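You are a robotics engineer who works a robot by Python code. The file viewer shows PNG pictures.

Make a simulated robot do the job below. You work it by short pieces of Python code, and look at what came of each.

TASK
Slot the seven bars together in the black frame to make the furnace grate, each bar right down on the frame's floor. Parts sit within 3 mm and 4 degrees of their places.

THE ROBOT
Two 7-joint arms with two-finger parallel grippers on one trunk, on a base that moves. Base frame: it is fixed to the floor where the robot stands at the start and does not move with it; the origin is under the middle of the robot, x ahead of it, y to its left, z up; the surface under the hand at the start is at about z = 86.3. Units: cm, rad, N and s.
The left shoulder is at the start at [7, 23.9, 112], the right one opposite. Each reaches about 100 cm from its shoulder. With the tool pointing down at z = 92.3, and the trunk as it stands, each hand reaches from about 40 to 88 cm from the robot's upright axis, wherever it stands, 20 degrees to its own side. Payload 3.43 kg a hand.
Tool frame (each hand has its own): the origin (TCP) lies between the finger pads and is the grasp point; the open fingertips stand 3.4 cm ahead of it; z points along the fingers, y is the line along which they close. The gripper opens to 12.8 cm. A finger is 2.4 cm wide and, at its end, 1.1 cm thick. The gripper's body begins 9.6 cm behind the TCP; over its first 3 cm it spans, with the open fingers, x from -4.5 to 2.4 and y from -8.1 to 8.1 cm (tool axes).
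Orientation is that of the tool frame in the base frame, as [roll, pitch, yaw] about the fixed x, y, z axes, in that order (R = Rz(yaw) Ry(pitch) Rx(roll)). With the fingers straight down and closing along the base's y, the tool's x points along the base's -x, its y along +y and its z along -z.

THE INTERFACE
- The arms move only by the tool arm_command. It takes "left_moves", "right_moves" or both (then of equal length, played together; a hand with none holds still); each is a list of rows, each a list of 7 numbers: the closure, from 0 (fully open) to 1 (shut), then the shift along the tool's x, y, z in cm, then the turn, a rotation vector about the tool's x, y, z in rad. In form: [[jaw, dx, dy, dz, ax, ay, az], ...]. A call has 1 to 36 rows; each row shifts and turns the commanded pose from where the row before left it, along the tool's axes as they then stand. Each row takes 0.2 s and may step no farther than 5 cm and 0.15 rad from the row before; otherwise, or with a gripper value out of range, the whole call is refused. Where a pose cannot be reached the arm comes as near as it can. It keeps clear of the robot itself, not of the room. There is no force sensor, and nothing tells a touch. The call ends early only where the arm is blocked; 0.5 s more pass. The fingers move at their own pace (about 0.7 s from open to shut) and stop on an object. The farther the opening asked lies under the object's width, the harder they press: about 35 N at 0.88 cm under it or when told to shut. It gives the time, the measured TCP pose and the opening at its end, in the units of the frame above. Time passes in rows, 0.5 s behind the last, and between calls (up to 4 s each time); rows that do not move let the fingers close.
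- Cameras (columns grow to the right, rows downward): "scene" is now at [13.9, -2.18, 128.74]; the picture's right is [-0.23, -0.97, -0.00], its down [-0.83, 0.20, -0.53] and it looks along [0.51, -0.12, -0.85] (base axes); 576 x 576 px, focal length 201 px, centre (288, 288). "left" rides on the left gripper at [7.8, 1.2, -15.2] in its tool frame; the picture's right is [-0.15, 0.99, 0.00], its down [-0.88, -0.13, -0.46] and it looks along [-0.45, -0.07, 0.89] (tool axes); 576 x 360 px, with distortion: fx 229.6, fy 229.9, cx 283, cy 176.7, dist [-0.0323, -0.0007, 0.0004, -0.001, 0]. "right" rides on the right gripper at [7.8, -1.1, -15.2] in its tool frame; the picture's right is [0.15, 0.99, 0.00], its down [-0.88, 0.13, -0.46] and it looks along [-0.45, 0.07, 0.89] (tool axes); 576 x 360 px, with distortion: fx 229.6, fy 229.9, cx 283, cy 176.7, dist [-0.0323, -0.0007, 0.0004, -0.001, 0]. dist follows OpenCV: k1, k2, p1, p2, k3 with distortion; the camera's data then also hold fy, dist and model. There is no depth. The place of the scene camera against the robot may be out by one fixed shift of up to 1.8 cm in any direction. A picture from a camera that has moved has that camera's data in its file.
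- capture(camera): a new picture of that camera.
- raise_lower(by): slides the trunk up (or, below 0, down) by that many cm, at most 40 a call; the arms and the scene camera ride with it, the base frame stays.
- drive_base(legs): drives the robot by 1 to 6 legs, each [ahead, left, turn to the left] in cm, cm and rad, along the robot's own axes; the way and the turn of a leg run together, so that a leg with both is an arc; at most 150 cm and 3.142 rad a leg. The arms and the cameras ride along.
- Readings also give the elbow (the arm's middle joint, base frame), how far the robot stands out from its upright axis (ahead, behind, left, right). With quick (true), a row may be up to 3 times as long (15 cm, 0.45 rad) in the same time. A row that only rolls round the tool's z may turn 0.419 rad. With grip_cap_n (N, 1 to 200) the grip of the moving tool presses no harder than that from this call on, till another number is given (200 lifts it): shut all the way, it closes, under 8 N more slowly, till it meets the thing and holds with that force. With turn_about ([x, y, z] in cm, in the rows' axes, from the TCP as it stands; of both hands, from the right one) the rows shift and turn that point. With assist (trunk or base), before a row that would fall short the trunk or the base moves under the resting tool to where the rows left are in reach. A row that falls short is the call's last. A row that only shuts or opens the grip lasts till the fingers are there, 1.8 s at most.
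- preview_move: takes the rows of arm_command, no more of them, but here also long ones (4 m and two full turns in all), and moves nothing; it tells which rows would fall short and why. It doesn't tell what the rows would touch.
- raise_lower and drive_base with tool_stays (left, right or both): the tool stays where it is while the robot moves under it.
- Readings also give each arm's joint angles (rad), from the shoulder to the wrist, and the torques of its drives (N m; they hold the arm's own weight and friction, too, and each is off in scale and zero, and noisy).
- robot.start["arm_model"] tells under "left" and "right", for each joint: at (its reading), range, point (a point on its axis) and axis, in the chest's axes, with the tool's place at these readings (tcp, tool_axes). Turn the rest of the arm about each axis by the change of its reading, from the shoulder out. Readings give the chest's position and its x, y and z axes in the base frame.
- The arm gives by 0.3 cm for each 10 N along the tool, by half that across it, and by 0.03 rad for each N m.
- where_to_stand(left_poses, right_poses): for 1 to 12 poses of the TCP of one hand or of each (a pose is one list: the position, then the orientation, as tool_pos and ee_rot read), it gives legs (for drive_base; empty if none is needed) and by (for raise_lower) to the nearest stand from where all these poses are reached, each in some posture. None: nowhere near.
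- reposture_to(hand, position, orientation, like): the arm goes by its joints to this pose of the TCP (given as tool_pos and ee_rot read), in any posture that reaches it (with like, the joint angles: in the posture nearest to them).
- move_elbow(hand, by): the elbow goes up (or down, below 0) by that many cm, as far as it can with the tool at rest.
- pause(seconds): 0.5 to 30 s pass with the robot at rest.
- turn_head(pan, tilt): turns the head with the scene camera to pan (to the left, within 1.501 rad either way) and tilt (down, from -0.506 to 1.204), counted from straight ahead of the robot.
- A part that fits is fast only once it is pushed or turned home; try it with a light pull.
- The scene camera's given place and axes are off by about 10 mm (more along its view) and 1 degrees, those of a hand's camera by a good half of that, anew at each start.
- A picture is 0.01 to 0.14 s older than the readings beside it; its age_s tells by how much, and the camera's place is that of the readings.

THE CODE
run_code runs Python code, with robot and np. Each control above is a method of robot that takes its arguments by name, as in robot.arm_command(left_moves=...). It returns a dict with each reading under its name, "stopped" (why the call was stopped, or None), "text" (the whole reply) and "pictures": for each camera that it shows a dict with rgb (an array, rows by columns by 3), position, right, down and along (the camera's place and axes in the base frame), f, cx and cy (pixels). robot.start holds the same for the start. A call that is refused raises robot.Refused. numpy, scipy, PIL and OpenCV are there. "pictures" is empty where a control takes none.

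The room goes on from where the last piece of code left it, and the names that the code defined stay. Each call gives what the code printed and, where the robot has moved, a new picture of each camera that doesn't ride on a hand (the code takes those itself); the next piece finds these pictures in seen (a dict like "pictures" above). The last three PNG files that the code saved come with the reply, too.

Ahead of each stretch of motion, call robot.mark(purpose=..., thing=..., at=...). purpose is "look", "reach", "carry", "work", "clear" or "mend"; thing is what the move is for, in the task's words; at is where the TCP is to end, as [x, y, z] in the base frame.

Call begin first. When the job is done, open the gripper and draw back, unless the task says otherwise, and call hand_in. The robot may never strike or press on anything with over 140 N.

Request:
begin()

```text
The code runs in /workdir/runs/start0.
time: 0.0
left_tool_pos: [66.38, 11.85, 116.13]
left_ee_rot: [3.139, 0.0, -3.14]
left_opening: 12.8
left_joint angles: [1.871, 0.337, -1.293, 1.234, -1.41, 2.011, -2.168]
left_joint torques: [17.61, -0.3, 5.48, -0.91, 0.33, 0.08, 0.04]
left_elbow: [46.24, 35.0, 125.14]
right_tool_pos: [44.06, -41.28, 116.81]
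right_ee_rot: [3.14, -0.001, 3.14]
right_opening: 12.78
right_joint angles: [-0.155, 2.211, 0.494, 1.93, -0.881, 1.585, -2.562]
right_joint torques: [12.9, 16.7, 7.62, -5.38, -0.07, -0.12, 0.29]
right_elbow: [14.27, -57.51, 137.93]
trunk travel left (down, up): [-60.0, 34.0]
robot x, y, heading: [0.3, -0.09, 0.002]
stands out: [72.2, 29.9, 43.3, 66.4]
chest position: [0.44, -0.21, 111.92]
chest axes: [[1.0, 0.0, -0.0037], [0.0, 1.0, 0.0012], [0.0037, -0.0012, 1.0]]
head pan, tilt: [-0.237, 1.011]
at 0 s; pictures: scene
```

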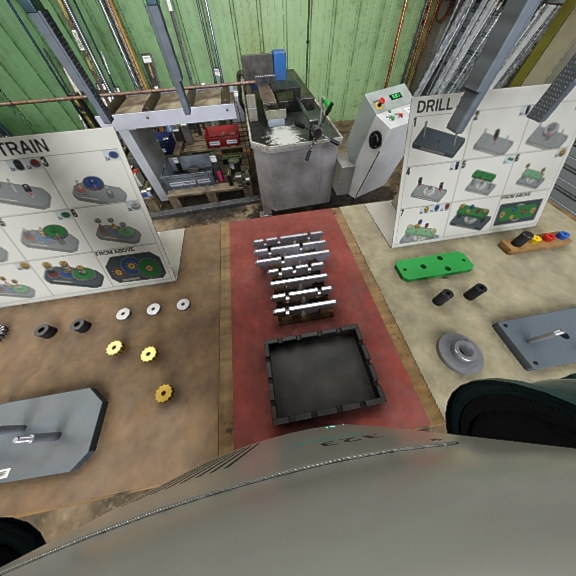

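```python
from PIL import Image
import cv2, json
print(robot.start.keys())
print(robot.start['arm_model'])
def save(p,name,scale=1,crop=None):
    im=Image.fromarray(p['rgb'])
    if crop: im=im.crop(crop)
    if scale!=1: im=im.resize((int(im.width*scale),int(im.height*scale)),Image.BICUBIC)
    im.save(name)
def cap(c):
    r=robot.capture(camera=c)
    return r['pictures'][c]
S0=cap('scene'); L0=cap('left'); R0=cap('right')
for p in (S0,L0,R0): print({k:v for k,v in p.items() if k!='rgb'})
save(S0,'s.png',5,(230,215,410,440)); save(L0,'l.png',2); save(R0,'r.png',2)
```

```text
dict_keys(['stopped', 'text', 'time', 'left_tool_pos', 'left_ee_rot', 'left_opening', 'left_joint angles', 'left_joint torques', 'left_elbow', 'right_tool_pos', 'right_ee_rot', 'right_opening', 'right_joint angles', 'right_joint torques', 'right_elbow', 'trunk travel left (down, up)', 'robot x, y, heading', 'stands out', 'chest position', 'chest axes', 'head pan, tilt', 'pictures', 'arm_model'])
{'left': {'at': [1.87082, 0.3365, -1.29329, 1.23412, -1.41092, 2.01114, -2.16822], 'range': [[-1.15192, 2.96706], [-0.40143, 2.56563], [-2.56563, 2.56563], [0.03491, 2.51327], [-2.86234, 2.86234], [-2.00713, 2.00713], [-3.00197, 3.00197]], 'point': [[6.59, 16.46, 0.04], [6.59, 24.07, 0.03], [18.17, 28.32, 3.66], [45.9, 35.27, 13.28], [53.89, 29.21, 18.4], [65.47, 12.11, 28.25], [65.5, 12.1, 22.75]], 'axis': [[0.0, -1.0, 0.0012], [-0.2991, 0.0011, 0.9542], [-0.9007, -0.3304, -0.282], [0.374, -0.2596, -0.8904], [-0.5061, 0.7474, -0.4304], [0.8268, 0.5625, 0.0044], [-0.0062, 0.0013, 1.0]], 'slides': [False, False, False, False, False, False, False], 'tcp': [65.62, 12.08, 4.65], 'tool_axes': [[-1.0, 0.0001, -0.0062], [0.0001, 1.0, -0.0013], [0.0062, -0.0013, -1.0]]}, 'right': {'at': [-0.15603, 2.21098, 0.49428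, 1.93103, -0.88191, 1.58424, -2.56214], 'range': [[-1.15192, 2.96706], [-0.40143, 2.56563], [-2.56563, 2.56563], [0.03491, 2.51327], [-2.86234, 2.86234], [-2.00713, 2.00713], [-3.00197, 3.00197]], 'point': [[6.59, -16.2, 0.08], [6.59, -23.82, 0.09], [7.75, -34.11, 7.69], [13.5, -57.22, 26.21], [23.85, -53.44, 28.49], [43.0, -40.9, 28.91], [43.03, -40.9, 23.41]], 'axis': [[0.0, -1.0, 0.0012], [-0.9884, 0.0002, 0.1518], [0.0906, -0.8013, 0.5913], [-0.3618, 0.5267, 0.7692], [0.8363, 0.5479, 0.0182], [-0.5479, 0.8365, -0.0041], [0.0062, -0.0009, -1.0]], 'slides': [False, False, False, False, False, False, False], 'tcp': [43.14, -40.92, 5.31], 'tool_axes': [[-1.0, -0.0005, -0.0062], [-0.0005, 1.0, -0.0009], [0.0062, -0.0009, -1.0]]}}
{'position': array([ 13.9 ,  -2.18, 128.74]), 'right': array([-2.349e-01, -9.720e-01, -3.000e-04]), 'down': array([-0.8251,  0.1995, -0.5285]), 'along': array([ 0.5138, -0.1239, -0.8489]), 'f': 200.9, 'cx': 288.0, 'cy': 288.0, 'age_s': 0.044}
{'position': array([ 58.67,  12.95, 131.46]), 'right': array([0.1452, 0.9894, 0.0013]), 'down': array([ 0.881 , -0.13  ,  0.4548]), 'along': array([ 0.4502, -0.0649, -0.8906]), 'f': 229.6, 'cx': 283.0, 'cy': 176.7, 'fy': 229.9, 'dist': array([-0.0323, -0.0007,  0.0004, -0.001 ,  0.    ]), 'model': 'radial', 'age_s': 0.037}
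{'position': array([ 36.21, -42.38, 132.02]), 'right': array([-0.1475,  0.9891,  0.0021]), 'down': array([0.8807, 0.1304, 0.4555]), 'along': array([ 0.4501,  0.0691, -0.8903]), 'f': 229.6, 'cx': 283.0, 'cy': 176.7, 'fy': 229.9, 'dist': array([-0.0323, -0.0007,  0.0004, -0.001 ,  0.    ]), 'model': 'radial', 'age_s': 0.033}
at 0 s; pictures: s.png, l.png, r.png
```

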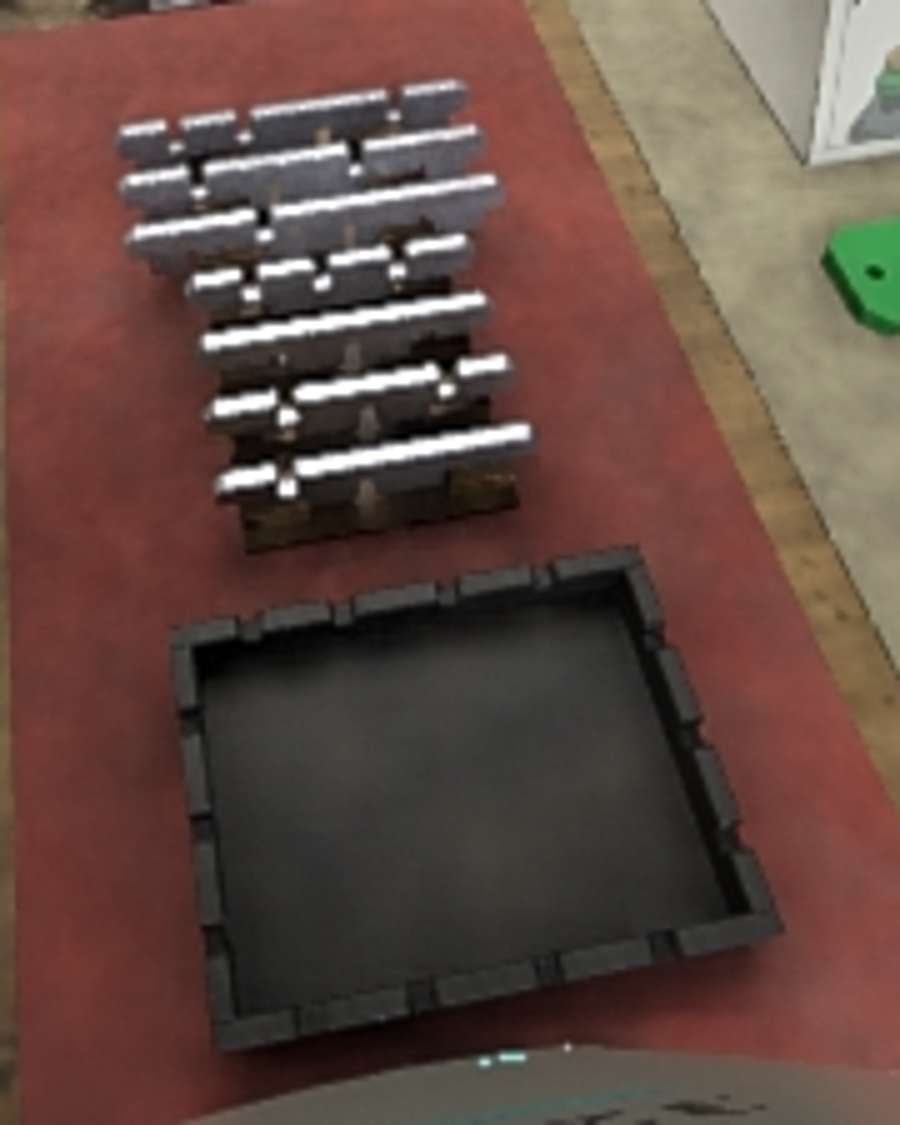

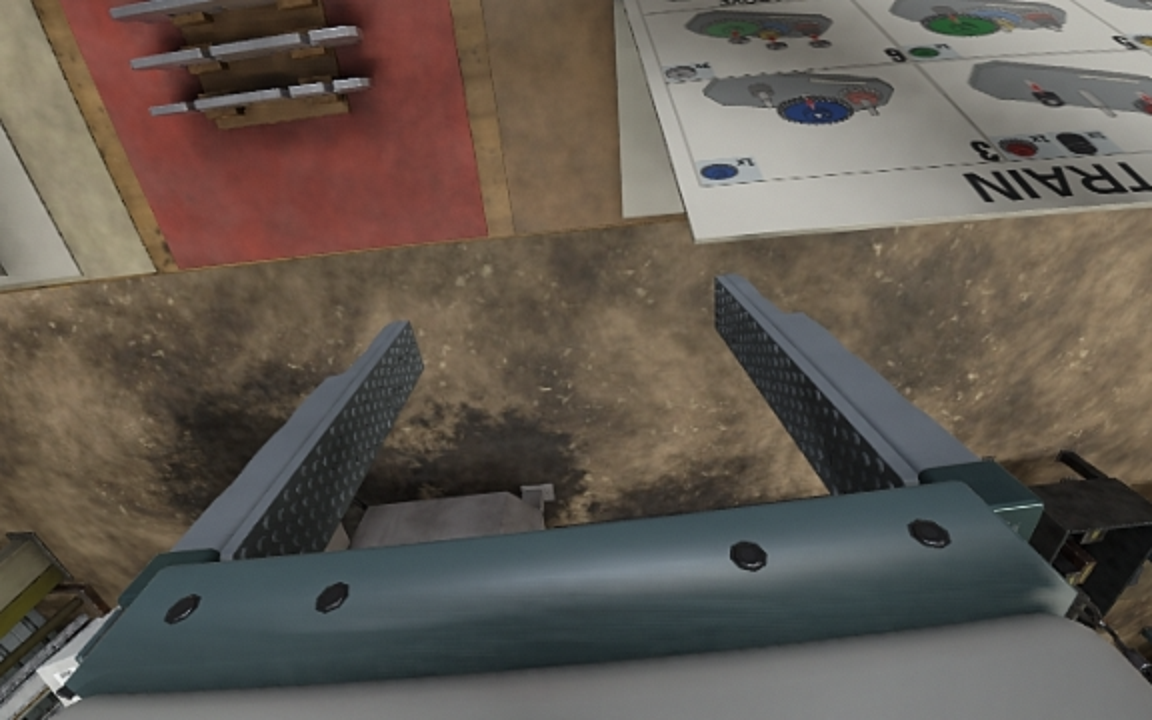

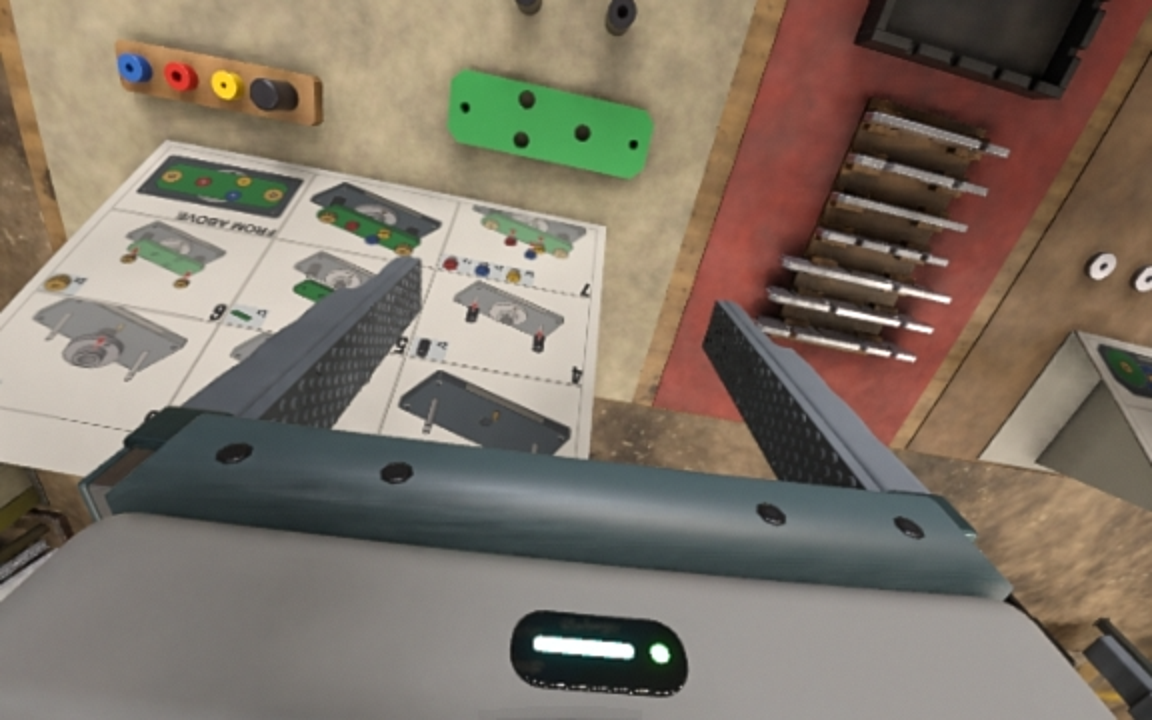

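```python
def ray(p,u,v):
    if 'dist' in p:
        K=np.array([[p['f'],0,p['cx']],[0,p['fy'],p['cy']],[0,0,1.]])
        x,y=cv2.undistortPoints(np.array([[[u,v]]],float),K,np.array(p['dist'],float))[0,0]
    else:
        x,y=(u-p['cx'])/p['f'],(v-p['cy'])/p['f']
    return np.array(p['along'])+x*np.array(p['right'])+y*np.array(p['down'])
def bp(p,u,v,z):
    d=ray(p,u,v); o=np.array(p['position']); return o+d*(z-o[2])/d[2]
def proj(p,X):
    X=np.atleast_2d(X)-p['position']
    zc=X@p['along']; x=X@p['right']/zc; y=X@p['down']/zc
    if 'dist' in p:
        k1,k2,p1,p2,k3=p['dist']; r2=x*x+y*y; s=1+k1*r2+k2*r2*r2
        x,y=x*s+2*p1*x*y+p2*(r2+2*x*x), y*s+p1*(r2+2*y*y)+2*p2*x*y
    return np.c_[p['cx']+p['f']*x,p['cy']+p.get('fy',p['f'])*y]
def capavg(c,n=6):
    ps=[cap(c) for _ in range(n)]
    p=dict(ps[-1]); p['rgb']=np.round(np.mean([q['rgb'].astype(float) for q in ps],0)).astype(np.uint8)
    p['diff']=np.abs(ps[0]['rgb'].astype(float)-ps[-1]['rgb']).mean()
    return p
S0=capavg('scene'); L0=capavg('left'); R0=capavg('right')
print(S0['diff'],L0['diff'],R0['diff'])
def gam(p,g=0.6):
    q=dict(p); q['rgb']=(255*(p['rgb']/255.)**g).astype(np.uint8); return q
for n,(u,v) in dict(fl=(172,630),fr=(638,547),nr=(781,915),nl=(216,1030)).items():
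    print(n,[bp(S0,230+u/5,215+v/5,z).round(1) for z in (88,90)])
for u,v in [(218,484),(530,432),(207,410),(510,362),(200,343),(487,298),(190,283),(470,240),(127,235),(498,181),(120,182),(478,131),(117,132),(465,85)]:
    print([bp(S0,230+u/5,215+v/5,z).round(1) for z in (90,92)])
save(gam(S0,.7),'s.png',10,(245,225,345,335)); save(gam(L0,.7),'l.png',7,(40,0,200,80)); save(gam(R0,.7),'r.png',6,(360,0,576,190))
```

```text
0.8023113988554527 5.035521154835391 2.650983796296296
fl [array([27.2, -0.4, 88. ]), array([26.6, -0.5, 90. ])]
fr [array([ 26.1, -20.5,  88. ]), array([ 25.5, -19.6,  90. ])]
nr [array([ 12. , -19.7,  88. ]), array([ 12.1, -18.8,  90. ])]
nl [array([13.4,  0.5, 88. ]), array([13.4,  0.4, 90. ])]
[array([32.3, -3.5, 90. ]), array([31.3, -3.4, 92. ])]
[array([ 31.5, -17.2,  90. ]), array([ 30.6, -16.4,  92. ])]
[array([35.9, -3.7, 90. ]), array([34.8, -3.6, 92. ])]
[array([ 35.2, -17.6,  90. ]), array([ 34.1, -16.8,  92. ])]
[array([39.5, -4.1, 90. ]), array([38.2, -4. , 92. ])]
[array([ 38.8, -17.8,  90. ]), array([ 37.5, -17. ,  92. ])]
[array([43. , -4.3, 90. ]), array([41.5, -4.2, 92. ])]
[array([ 42.3, -18.2,  90. ]), array([ 40.8, -17.3,  92. ])]
[array([46.6, -1.8, 90. ]), array([44.9, -1.8, 92. ])]
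[array([ 45.6, -20.8,  90. ]), array([ 44. , -19.8,  92. ])]
[array([50.1, -2. , 90. ]), array([48.3, -2. , 92. ])]
[array([ 49.2, -21. ,  90. ]), array([ 47.4, -20. ,  92. ])]
[array([53.7, -2.3, 90. ]), array([51.6, -2.3, 92. ])]
[array([ 52.7, -21.4,  90. ]), array([ 50.7, -20.4,  92. ])]
at 0 s; pictures: s.png, l.png, r.png
```

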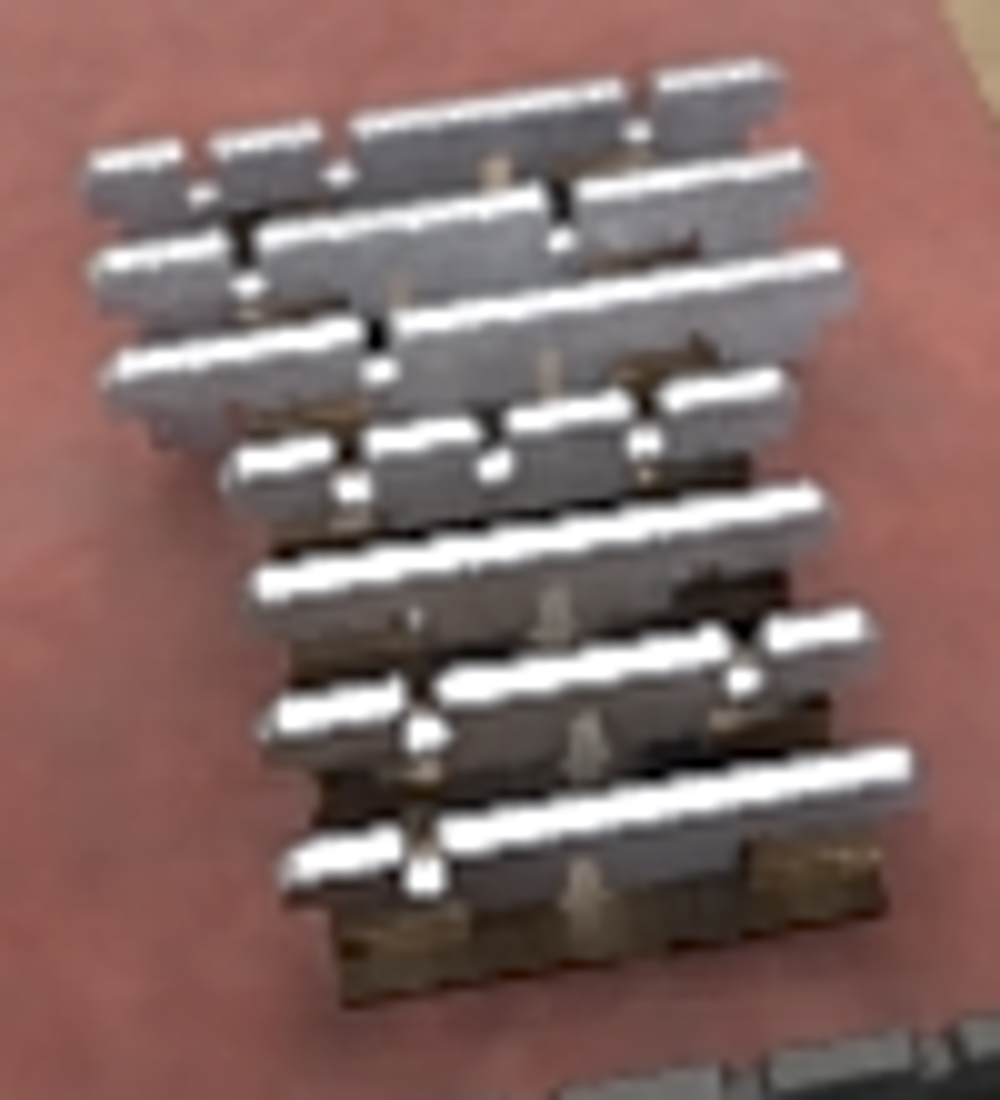

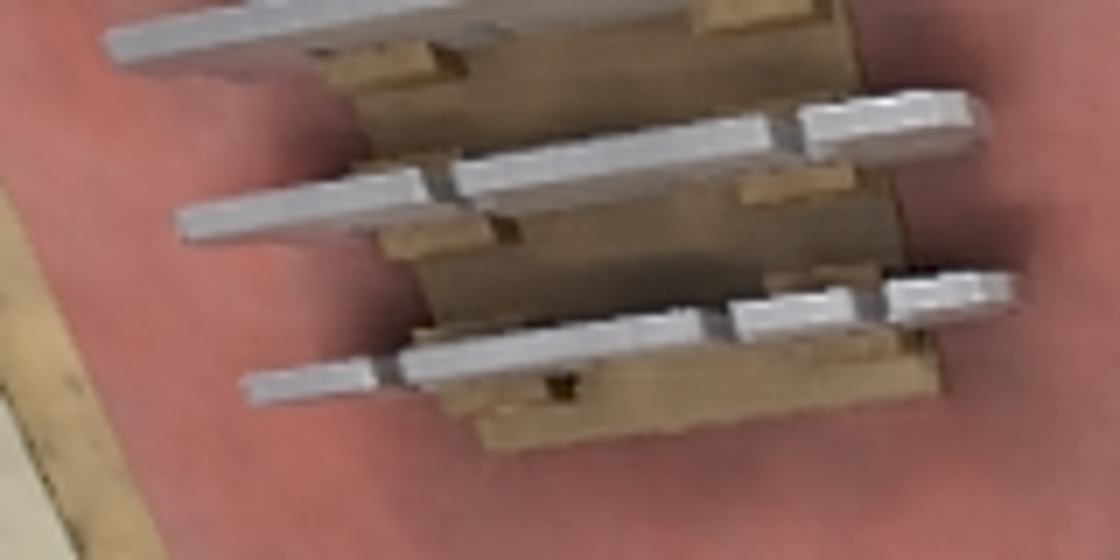

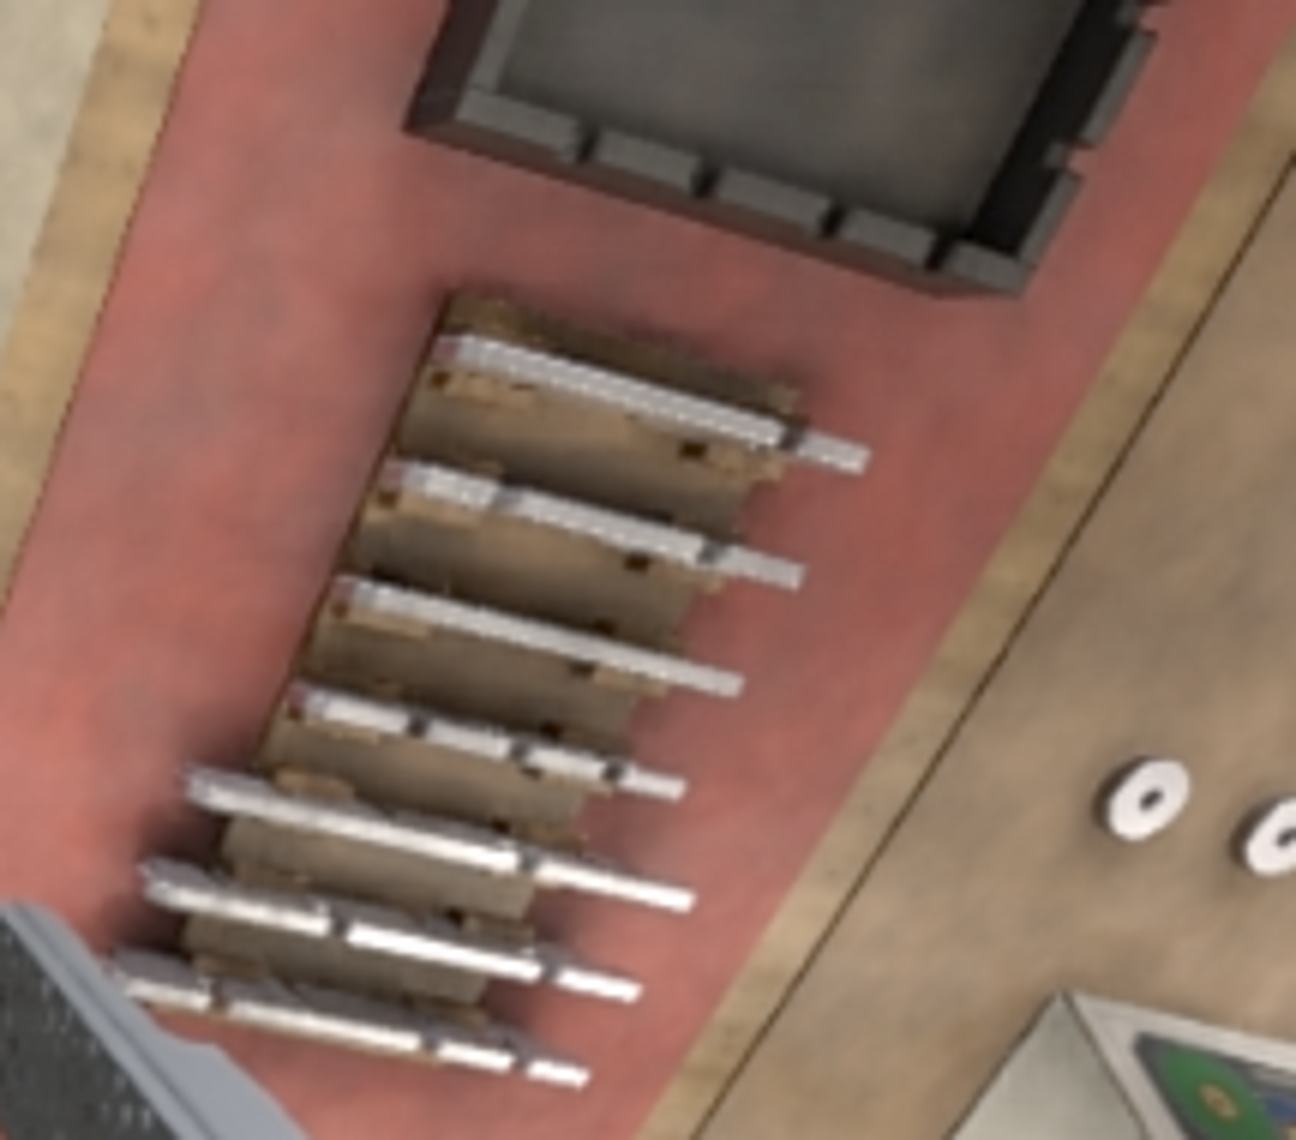

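```python
from scipy.spatial.transform import Rotation as Rot
from scipy.optimize import least_squares
def tri(obs):
    A=np.zeros((3,3)); b=np.zeros(3)
    for p,u,v in obs:
        d=ray(p,u,v); d/=np.linalg.norm(d); M=np.eye(3)-np.outer(d,d); A+=M; b+=M@p['position']
    X=np.linalg.solve(A,b); return X,[ (proj(p,X)[0]-[u,v]).round(1) for p,u,v in obs]
sc=lambda u,v:(S0,245+u/10-.5,225+v/10-.5); rc=lambda u,v:(R0,360+u/6-.5,v/6-.5); lc=lambda u,v:(L0,40+u/7-.5,v/7-.5)
print(tri([sc(290,868),rc(868,458)])); print(tri([sc(910,762),rc(455,348)]))
print(tri([sc(90,163),rc(588,1078),lc(990,285)])); print(tri([sc(775,68),lc(245,392)]))
print(tri([(S0,230+172/5,215+630/5),rc(1025,293)])); print(tri([(S0,230+638/5,215+547/5),rc(450,120)]))
print('rack',tri([sc(345,1005),rc(795,390)]),tri([sc(887,915),rc(450,295)]))
def P(x,y,z,psi): return [x,y,z,np.pi,0,float((np.radians(psi)+np.pi)%(2*np.pi)-np.pi)]
for hand in ('left','right'):
  for a in (90,-90):
    poses=[P(31,-10,92,a),P(51,-11,92,a),P(51,-11,102,a),P(16,-9,91,a),P(16,-9,100,a),P(20,-4,91,0),P(20,-15,91,0),P(23,-9,91,-a)]
    r=robot.where_to_stand(**{hand+'_poses':poses}); print(hand,a,r['text'])
```

```text
(array([32.36660292, -3.55712063, 89.81094431]), [array([0.4, 0.5]), array([0.3, 0.8])])
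(array([ 31.77049356, -17.22728108,  89.847922  ]), [array([0.1, 0.1]), array([0. , 0.2])])
(array([53.14941143, -2.41093615, 90.1933696 ]), [array([0.4, 1.4]), array([-0.3,  2.7]), array([-0.6, -1.9])])
(array([ 52.56791895, -20.85124277,  90.23996468]), [array([-0.8,  0.7]), array([-1.7,  0.7])])
(array([27.09639271, -0.39555757, 88.72125902]), [array([-0.3, -0.4]), array([-0.1, -0.6])])
(array([ 26.12433851, -19.63876215,  89.3956608 ]), [array([-1.9, -1.7]), array([-0.3, -3.4])])
rack (array([30.55299871, -4.11087051, 86.50430124]), [array([-0.1, -0.1]), array([-0. , -0.2])]) (array([ 29.8803511 , -16.35588564,  86.83275959]), [array([-0.9, -0.9]), array([-0.3, -1.7])])
left 90 legs: [[-7.5, 0.0, 0.0]]
by: 0.0
left -90 legs: [[-7.5, 0.0, 0.0]]
by: 0.0
right 90 legs: [[-7.5, -15.0, 0.0]]
by: 0.0
right -90 legs: [[-7.5, -15.0, 0.0]]
by: 0.0
at 0 s; pictures: scene
```

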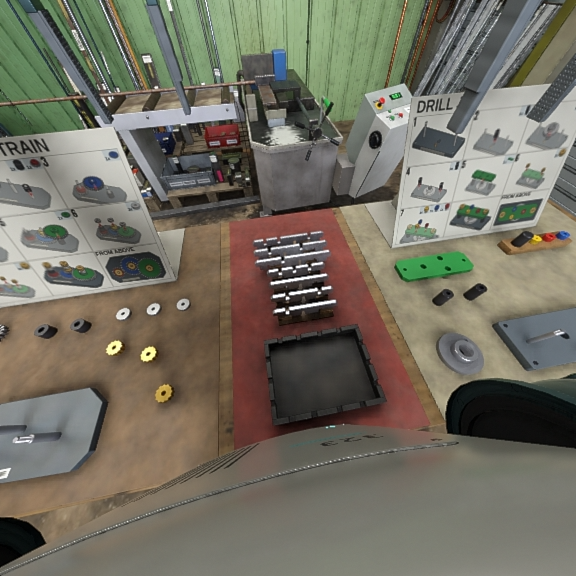

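```python
AM=robot.start['arm_model']
def fk(h,q):
    m=AM[h]; R=np.eye(3); t=np.zeros(3); pts=[]
    for i in range(7):
        a=np.array(m['axis'][i]); a=a/np.linalg.norm(a); p=np.array(m['point'][i])
        pts.append(R@p+t)
        Ri=Rot.from_rotvec(a*(q[i]-m['at'][i])).as_matrix()
        t=R@(p-Ri@p)+t; R=R@Ri
    return R@np.array(m['tcp'])+t, R@np.array(m['tool_axes']).T, np.array(pts)
def Rpsi(psi):
    return Rot.from_euler('xyz',[np.pi,0,np.radians(psi)]).as_matrix()
def ik(h,pos,R,q0,w=0.02):
    rg=np.array(AM[h]['range']); q0=np.clip(q0,rg[:,0]+1e-3,rg[:,1]-1e-3)
    mid=rg.mean(1); hw=(rg[:,1]-rg[:,0])/2
    def f(q):
        p,Rq,_=fk(h,q); return np.r_[p-pos,30*Rot.from_matrix(Rq@R.T).as_rotvec(),w*(q-q0),0.05*((q-mid)/hw)**4]
    s=least_squares(f,q0,bounds=(rg[:,0],rg[:,1])); return s.x,np.linalg.norm(s.fun[:6])
for h,back,side,up in [('left',15,0,0),('left',20,0,0),('left',25,0,0),('left',22,-12,0),('left',22,-12,8),('right',22,0,0),('right',22,0,8)]:
    print(h,back,side,up)
    ch=np.array([0.44-back,-0.21+side,111.92+up]); q=np.array(AM[h]['at'])
    sg=270 if h=='left' else 90
    for x,y,z,ps in [(45,-10,100,sg),(51,-11,92,sg),(31,-10,92,sg),(20,-10,100,sg),(16,-9,91,sg),(20,-4,91,360 if h=='left' else 0),(20,-15,91,360 if h=='left' else 0),(23,-9,91,450 if h=='left' else -90)]:
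        q,e=ik(h,np.array([x,y,z])-ch,Rpsi(ps),q)
        print('  ',(x,y,z,ps),q.round(2),round(e,2),(fk(h,q)[2][3]+ch).round(0))
```

```text
left 15 0 0
   (45, -10, 100, 270) [ 1.88  0.02 -1.72  1.36 -1.23  1.5  -0.27] 0.0 [ 33.  22. 125.]
   (51, -11, 92, 270) [ 1.73 -0.06 -1.77  1.11 -1.33  1.46 -0.43] 0.0 [ 34.  18. 118.]
   (31, -10, 92, 270) [ 1.82  0.05 -1.75  1.85 -1.36  1.35  0.18] 0.0 [ 34.  23. 122.]
   (20, -10, 100, 270) [ 2.03  0.02 -1.63  2.07 -1.18  1.32  0.42] 0.0 [ 31.  21. 131.]
   (16, -9, 91, 270) [ 1.86 -0.05 -1.71  2.22 -1.42  1.27  0.65] 0.0 [ 33.  19. 124.]
   (20, -4, 91, 360) [ 1.89  0.11 -1.77  2.26 -1.42  1.25  2.09] 0.0 [ 33.  25. 125.]
   (20, -15, 91, 360) [ 1.84 -0.13 -1.71  1.98 -1.39  1.31  2.07] 0.0 [ 33.  15. 123.]
   (23, -9, 91, 450) [ 2.52 -0.32 -2.34  2.07 -0.54  0.48  2.89] 0.0 [ 17.   8. 143.]
left 20 0 0
   (45, -10, 100, 270) [ 1.85 -0.03 -1.72  1.14 -1.25  1.55 -0.43] 0.0 [ 28.  19. 123.]
   (51, -11, 92, 270) [ 1.69 -0.15 -1.75  0.81 -1.35  1.52 -0.63] 0.0 [ 29.  14. 117.]
   (31, -10, 92, 270) [ 1.8   0.06 -1.75  1.71 -1.36  1.38  0.03] 0.0 [ 29.  23. 121.]
   (20, -10, 100, 270) [ 2.    0.05 -1.67  1.96 -1.19  1.35  0.27] 0.0 [ 26.  23. 130.]
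   (16, -9, 91, 270) [ 1.85  0.01 -1.74  2.12 -1.41  1.29  0.49] 0.0 [ 28.  21. 123.]
   (20, -4, 91, 360) [ 1.87  0.16 -1.79  2.14 -1.4   1.27  1.92] 0.0 [ 28.  27. 124.]
   (20, -15, 91, 360) [ 1.82 -0.09 -1.73  1.88 -1.38  1.33  1.92] 0.0 [ 28.  17. 122.]
   (23, -9, 91, 450) [ 2.4  -0.25 -2.34  1.95 -0.68  0.6   2.91] 0.0 [ 16.  11. 141.]
left 25 0 0
   (45, -10, 100, 270) [ 1.81 -0.12 -1.71  0.85 -1.28  1.6  -0.61] 0.0 [ 23.  16. 122.]
   (51, -11, 92, 270) [ 1.63 -0.39 -1.68  0.17 -1.43  1.59 -1.01] 0.46 [ 20.   5. 114.]
   (31, -10, 92, 270) [ 1.77  0.05 -1.75  1.55 -1.36  1.41 -0.11] 0.0 [ 24.  23. 120.]
   (20, -10, 100, 270) [ 1.98  0.06 -1.7   1.83 -1.19  1.38  0.14] 0.0 [ 22.  23. 129.]
   (16, -9, 91, 270) [ 1.84  0.05 -1.76  2.   -1.39  1.31  0.33] 0.0 [ 24.  23. 123.]
   (20, -4, 91, 360) [ 1.85  0.18 -1.81  2.01 -1.39  1.29  1.77] 0.0 [ 23.  29. 123.]
   (20, -15, 91, 360) [ 1.8  -0.06 -1.74  1.75 -1.37  1.35  1.77] 0.0 [ 24.  18. 121.]
   (23, -9, 91, 450) [ 2.27 -0.16 -2.3   1.82 -0.82  0.76  2.93] 0.0 [ 15.  15. 137.]
left 22 -12 0
   (45, -10, 100, 270) [ 1.86  0.22 -1.76  1.31 -1.26  1.54 -0.51] 0.0 [ 26.  18. 124.]
   (51, -11, 92, 270) [ 1.72  0.11 -1.79  1.03 -1.33  1.48 -0.67] 0.0 [ 28.  13. 118.]
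   (31, -10, 92, 270) [ 1.82  0.33 -1.79  1.88 -1.38  1.37 -0.07] 0.0 [ 25.  23. 122.]
   (20, -10, 100, 270) [ 2.01  0.34 -1.71  2.15 -1.2   1.36  0.17] 0.0 [ 23.  23. 129.]
   (16, -9, 91, 270) [ 1.85  0.32 -1.78  2.32 -1.45  1.31  0.38] 0.0 [ 25.  22. 123.]
   (20, -4, 91, 360) [ 1.85  0.48 -1.81  2.29 -1.45  1.33  1.76] 0.0 [ 23.  29. 122.]
   (20, -15, 91, 360) [ 1.83  0.2  -1.77  2.11 -1.41  1.32  1.86] 0.0 [ 26.  17. 123.]
   (23, -9, 91, 450) [ 2.39  0.   -2.47  2.13 -0.89  0.57  2.91] 0.0 [ 16.  10. 142.]
left 22 -12 8
   (45, -10, 100, 270) [ 1.72  0.23 -1.72  1.36 -1.4   1.49 -0.46] 0.0 [ 27.  19. 126.]
   (51, -11, 92, 270) [ 1.58  0.11 -1.75  1.03 -1.46  1.43 -0.66] 0.0 [ 28.  13. 120.]
   (31, -10, 92, 270) [ 1.64  0.33 -1.79  1.87 -1.56  1.37 -0.04] 0.0 [ 27.  23. 122.]
   (20, -10, 100, 270) [ 1.83  0.33 -1.75  2.2  -1.41  1.35  0.26] 0.0 [ 25.  23. 130.]
   (16, -9, 91, 270) [ 1.65  0.31 -1.84  2.31 -1.67  1.34  0.43] 0.0 [ 27.  22. 123.]
   (20, -4, 91, 360) [ 1.62  0.48 -1.81  2.28 -1.67  1.38  1.8 ] 0.0 [ 24.  29. 121.]
   (20, -15, 91, 360) [ 1.63  0.2  -1.79  2.1  -1.63  1.36  1.9 ] 0.0 [ 28.  17. 122.]
   (23, -9, 91, 450) [ 2.25 -0.09 -2.57  2.1  -1.02  0.44  3.  ] 0.86 [ 20.   6. 145.]
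right 22 0 0
   (45, -10, 100, 90) [-1.15  2.57  1.25  1.69 -1.24  1.31 -0.53] 7.28 [ 20. -45. 127.]
   (51, -11, 92, 90) [-1.15  2.57  1.05  1.64 -1.25  1.07 -0.64] 10.77 [ 20. -45. 126.]
   (31, -10, 92, 90) [-1.15  2.57  1.14  2.05 -1.34  1.18 -0.21] 3.43 [ 20. -45. 126.]
   (20, -10, 100, 90) [-1.15  2.57  1.45  2.27 -1.23  1.42  0.08] 0.77 [ 20. -45. 127.]
   (16, -9, 91, 90) [-1.15  2.57  1.21  2.44 -1.44  1.16  0.21] 3.25 [ 20. -45. 126.]
   (20, -4, 91, 0) [-1.15  2.57  1.21  2.34 -1.41  1.11  1.67] 6.95 [ 20. -45. 126.]
   (20, -15, 91, 0) [-1.05  2.56  1.02  2.36 -1.41  1.1   1.61] 0.0 [ 18. -45. 129.]
   (23, -9, 91, -90) [-1.15  2.57  1.15  2.19 -1.32  1.16  3.  ] 4.18 [ 20. -45. 126.]
right 22 0 8
   (45, -10, 100, 90) [-1.15  2.57  1.08  1.75 -1.27  1.11 -0.52] 8.4 [ 20. -45. 134.]
   (51, -11, 92, 90) [-1.15  2.57  0.89  1.71 -1.27  0.88 -0.62] 13.01 [ 20. -45. 133.]
   (31, -10, 92, 90) [-1.15  2.57  0.94  2.1  -1.45  0.96 -0.19] 5.94 [ 20. -45. 134.]
   (20, -10, 100, 90) [-1.15  2.57  1.21  2.33 -1.4   1.2   0.1 ] 2.08 [ 20. -45. 134.]
   (16, -9, 91, 90) [-1.15  2.57  0.95  2.46 -1.65  0.95  0.23] 5.97 [ 20. -45. 134.]
   (20, -4, 91, 0) [-1.15  2.57  0.99  2.36 -1.58  0.92  1.69] 9.53 [ 20. -45. 134.]
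   (20, -15, 91, 0) [-1.15  2.57  0.88  2.36 -1.64  0.98  1.68] 1.5 [ 20. -45. 133.]
   (23, -9, 91, -90) [-1.15  2.57  0.93  2.22 -1.44  0.94  3.  ] 6.49 [ 20. -45. 134.]
at 0 s; pictures: none, as the robot has not moved
```

```python
print('train top corner',tri([(S0,112,126),(L0,347,121)]))
print('drill top left',tri([(S0,411,97),(R0,292,235)]))
print('drill bottom left',bp(S0,392,246,86.3),bp(R0,302,113,86.3))
save(S0,'s.png',3,(0,60,576,320))
```

```text
train top corner (array([ 63.47809435,  17.68580216, 113.60465279]), [array([ 2.6, -0.2]), array([ 4.9, -2.2])])
drill top left (array([ 54.85505526, -37.28849077, 114.16357765]), [array([ 7.4, 15. ]), array([11.8, 24.9])])
drill bottom left [ 46.34877754 -40.61000373  86.3       ] [ 44.89000315 -37.2069124   86.3       ]
at 0 s; pictures: s.png
```

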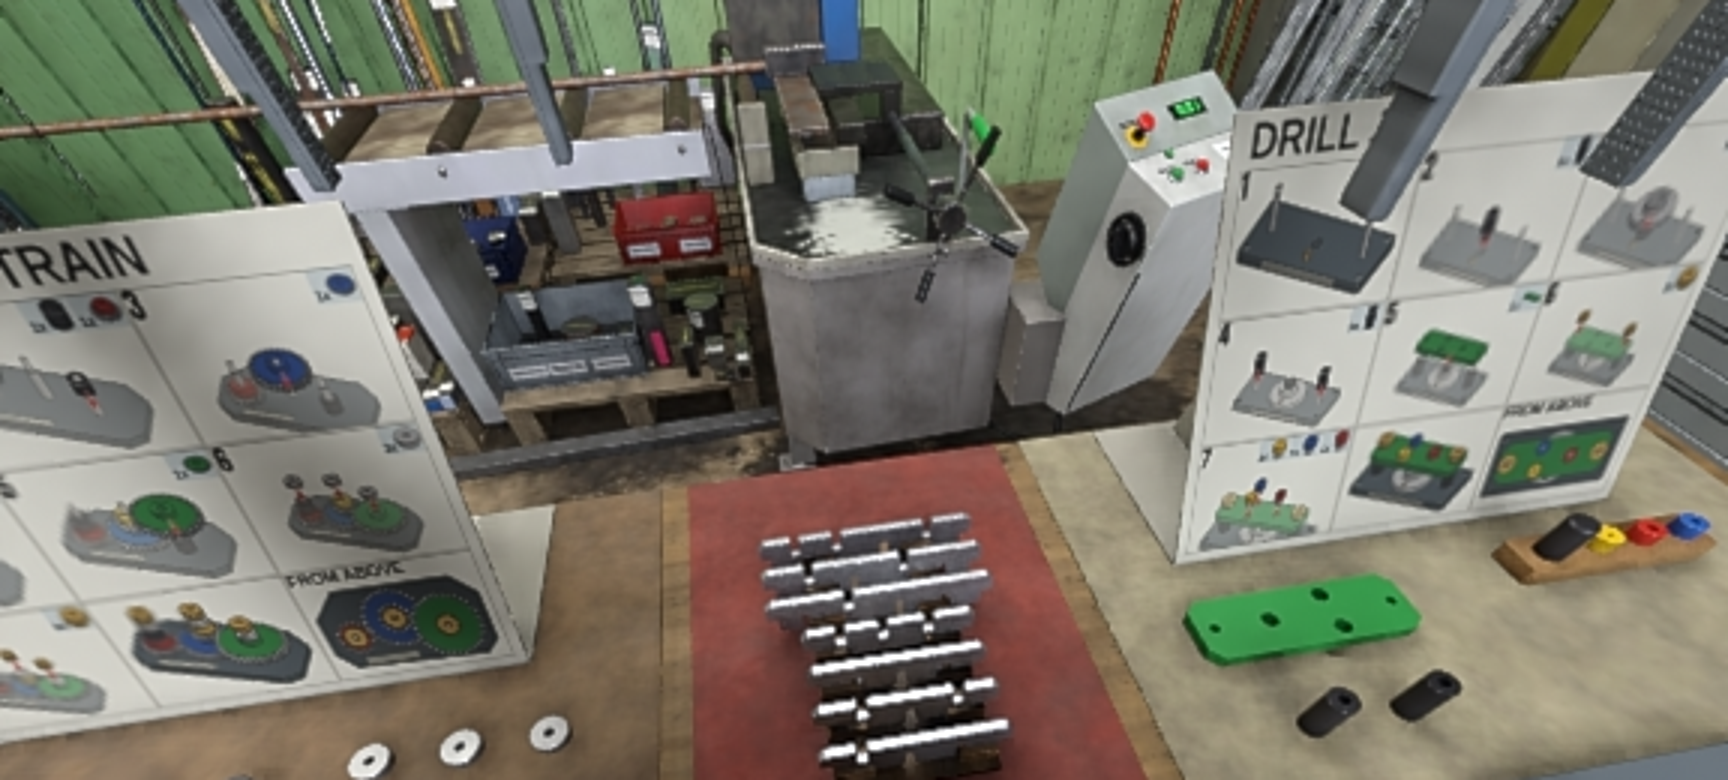

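```python
ST={'r':robot.start}
def pose(r=None):
    r=r or ST['r']; return np.array(r['left_tool_pos'],float), Rot.from_euler('xyz',r['left_ee_rot']).as_matrix()
def psi_of(R): return np.degrees(np.arctan2(R[1,0],R[0,0]))
def jaw(w): return float(np.clip(1-w/12.8,0,1))
def mkrows(wps,start=None):
    # wps: (pos, R, jaw, max step cm)
    p,R=start or pose(); rows=[]
    for (p1,R1,j,vm) in wps:
        p1=np.array(p1,float); rv=Rot.from_matrix(R.T@R1).as_rotvec()
        n=max(1,int(np.ceil(max(np.linalg.norm(p1-p)/vm,np.linalg.norm(rv)/0.145)-1e-6)))
        dp=(p1-p)/n; dR=Rot.from_rotvec(rv/n).as_matrix()
        for i in range(n):
            rows.append([j]+[float(x) for x in R.T@dp]+[float(x) for x in rv/n]); R=R@dR
        p=p1
    return rows
def show(r):
    p,R=pose(r); print('t',r['time'],'pos',p,'psi %.2f'%psi_of(R),'toolz',R[:,2].round(4),'open',r['left_opening'],'q',np.round(r['left_joint angles'],2),'stopped',r['stopped'])
def run(rows,**k):
    r=robot.arm_command(left_moves=rows,**k); ST['r']=r; show(r); return r
PICS={}
def shot(name,n=6):
    p=capavg('left',n); p['tp'],p['tR']=pose(); p['open']=ST['r']['left_opening']; PICS[name]=p; return p
L0['tp'],L0['tR']=pose(robot.start); L0['open']=12.8; PICS['L0']=L0
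J=jaw(2.2)
rows=mkrows([([66,5,116],Rpsi(190),J,3.5),([60,-11,112],Rpsi(267),J,3.5)])
print(len(rows)); print(robot.preview_move(left_moves=rows)['text'])
```

```text
12
every row is in reach
at 0 s; pictures: scene
```

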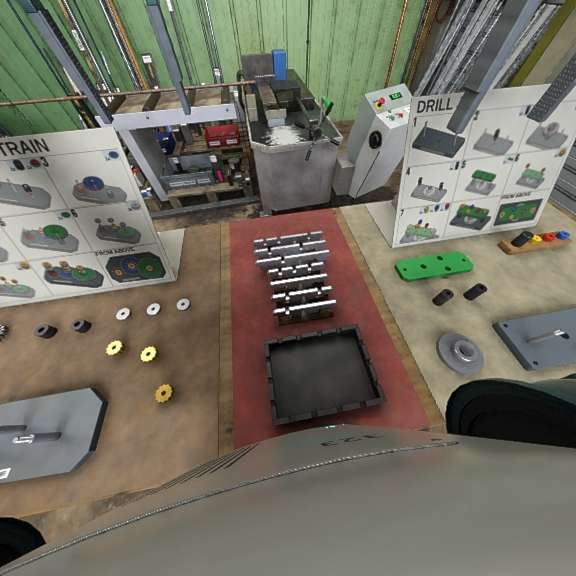

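```python
robot.mark(purpose='reach',thing='first bar (short, three notches up)',at=[60,-11,112])
r=run(rows); print(r['text'])
p=shot('A'); save(p,'l.png',2.5)
SA=capavg('scene')
```

```text
t 3.7 pos [ 59.97 -10.98 112.03] psi -93.28 toolz [-1.6e-03  1.0e-04 -1.0e+00] open 2.21 q [ 2.08 -0.03 -1.72  1.19 -1.04  1.62 -0.43] stopped None
time: 3.7
left_tool_pos: [59.97, -10.98, 112.03]
left_ee_rot: [3.14, 0.0, -1.628]
left_opening: 2.21
left_joint angles: [2.08, -0.031, -1.717, 1.187, -1.04, 1.618, -0.433]
left_joint torques: [16.34, 6.88, 4.98, -3.78, 0.45, 0.12, 0.09]
left_elbow: [44.39, 19.46, 132.79]
right_tool_pos: [44.06, -41.26, 116.79]
right_ee_rot: [3.14, -0.001, 3.14]
right_opening: 12.78
right_joint angles: [-0.159, 2.211, 0.494, 1.934, -0.881, 1.58, -2.559]
right_joint torques: [13.03, 16.41, 8.17, -5.26, -0.06, -0.06, 0.32]
right_elbow: [14.12, -57.14, 138.08]
left joints allow a turn about the tool's z of: [2.618, -3.84]
trunk travel left (down, up): [-60.0, 34.0]
robot x, y, heading: [0.3, -0.09, 0.002]
stands out: [66.6, 29.9, 29.9, 66.5]
chest position: [0.44, -0.28, 112.17]
chest axes: [[1.0, 0.0, -0.0035], [0.0, 1.0, 0.002], [0.0035, -0.002, 1.0]]
head pan, tilt: [-0.237, 1.011]
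at 4 s; pictures: scene, l.png
```

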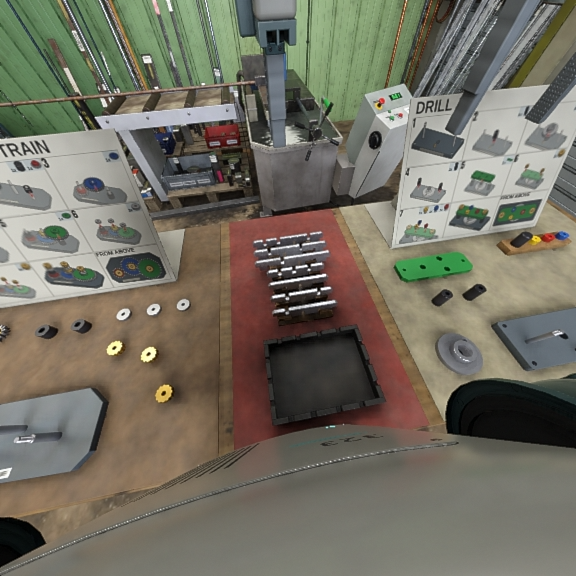

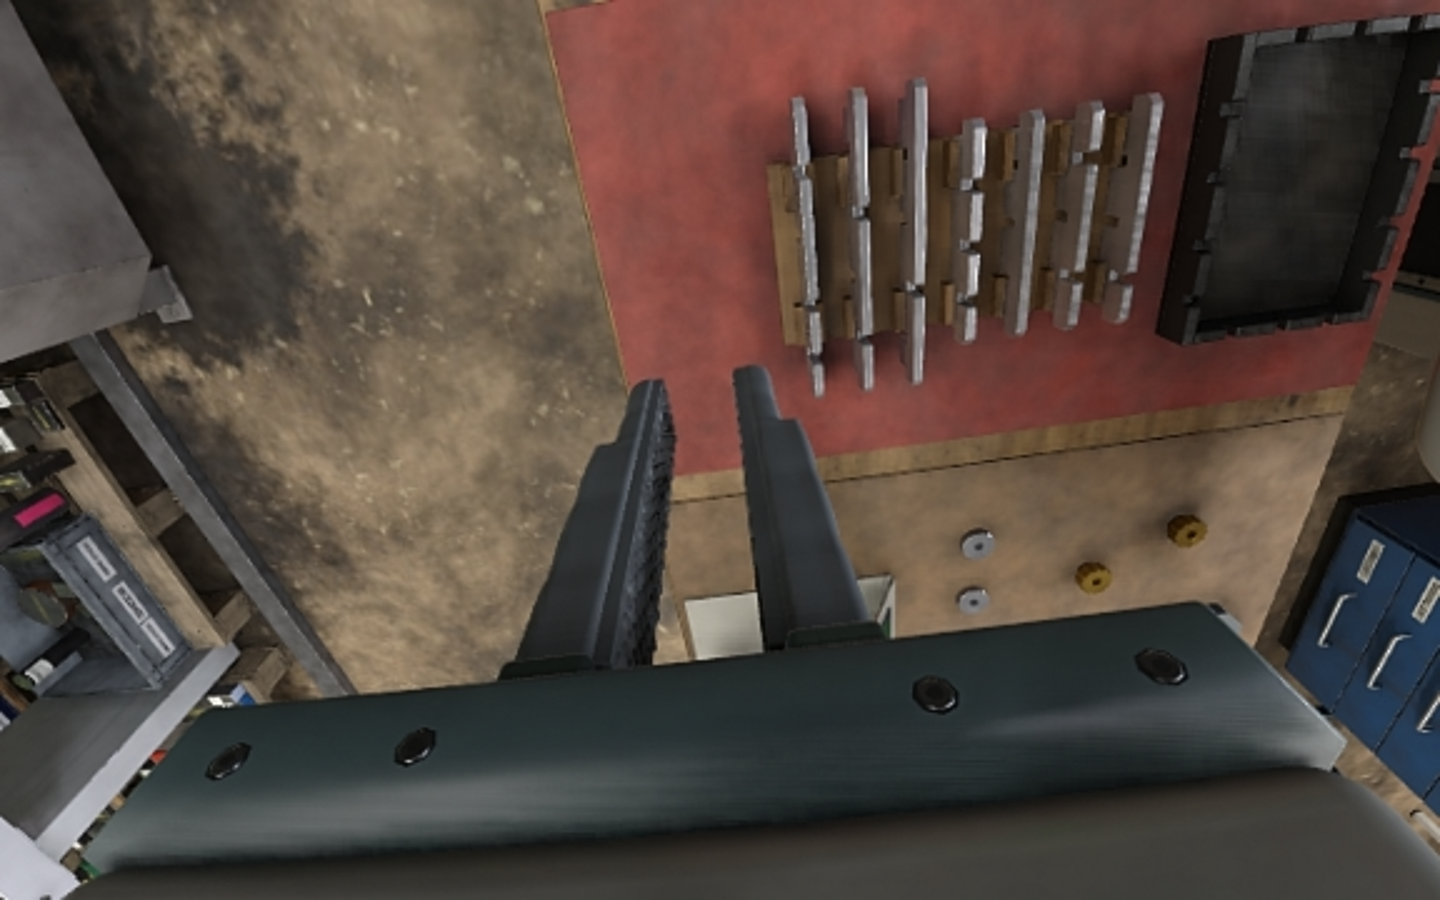

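```python
robot.mark(purpose='reach',thing='first bar (short, three notches up)',at=[43,-11,112])
r=robot.drive_base(legs=[[-17,0,0]]); ST['r']=r; print(r['text'])
p=shot('B'); save(p,'l.png',2.5)
SB=capavg('scene')
save(gam(p,.75),'l2.png',4.5,(190,0,520,190))
```

```text
time: 5.0
left_tool_pos: [42.38, -10.96, 112.22]
left_ee_rot: [-3.14, 0.0, -1.626]
left_opening: 2.21
left_joint angles: [2.077, -0.033, -1.719, 1.178, -1.042, 1.62, -0.44]
left_joint torques: [15.36, 6.42, 4.43, -4.39, 0.19, 0.06, 0.04]
left_elbow: [27.45, 19.39, 132.1]
right_tool_pos: [26.61, -41.1, 116.88]
right_ee_rot: [3.138, 0.003, -3.141]
right_opening: 12.78
right_joint angles: [-0.169, 2.215, 0.496, 1.929, -0.883, 1.576, -2.562]
right_joint torques: [11.19, 16.7, 7.85, -5.41, -0.18, -0.27, 0.22]
right_elbow: [-2.98, -57.46, 138.27]
trunk travel left (down, up): [-60.2, 33.8]
robot x, y, heading: [-17.27, -0.17, -0.002]
stands out: [66.2, 29.9, 29.9, 66.4]
chest position: [-17.26, -0.2, 112.07]
chest axes: [[1.0, 0.0003, 0.0017], [-0.0003, 1.0, 0.002], [-0.0017, -0.002, 1.0]]
head pan, tilt: [-0.237, 1.011]
at 5 s; pictures: scene, l.png, l2.png
```

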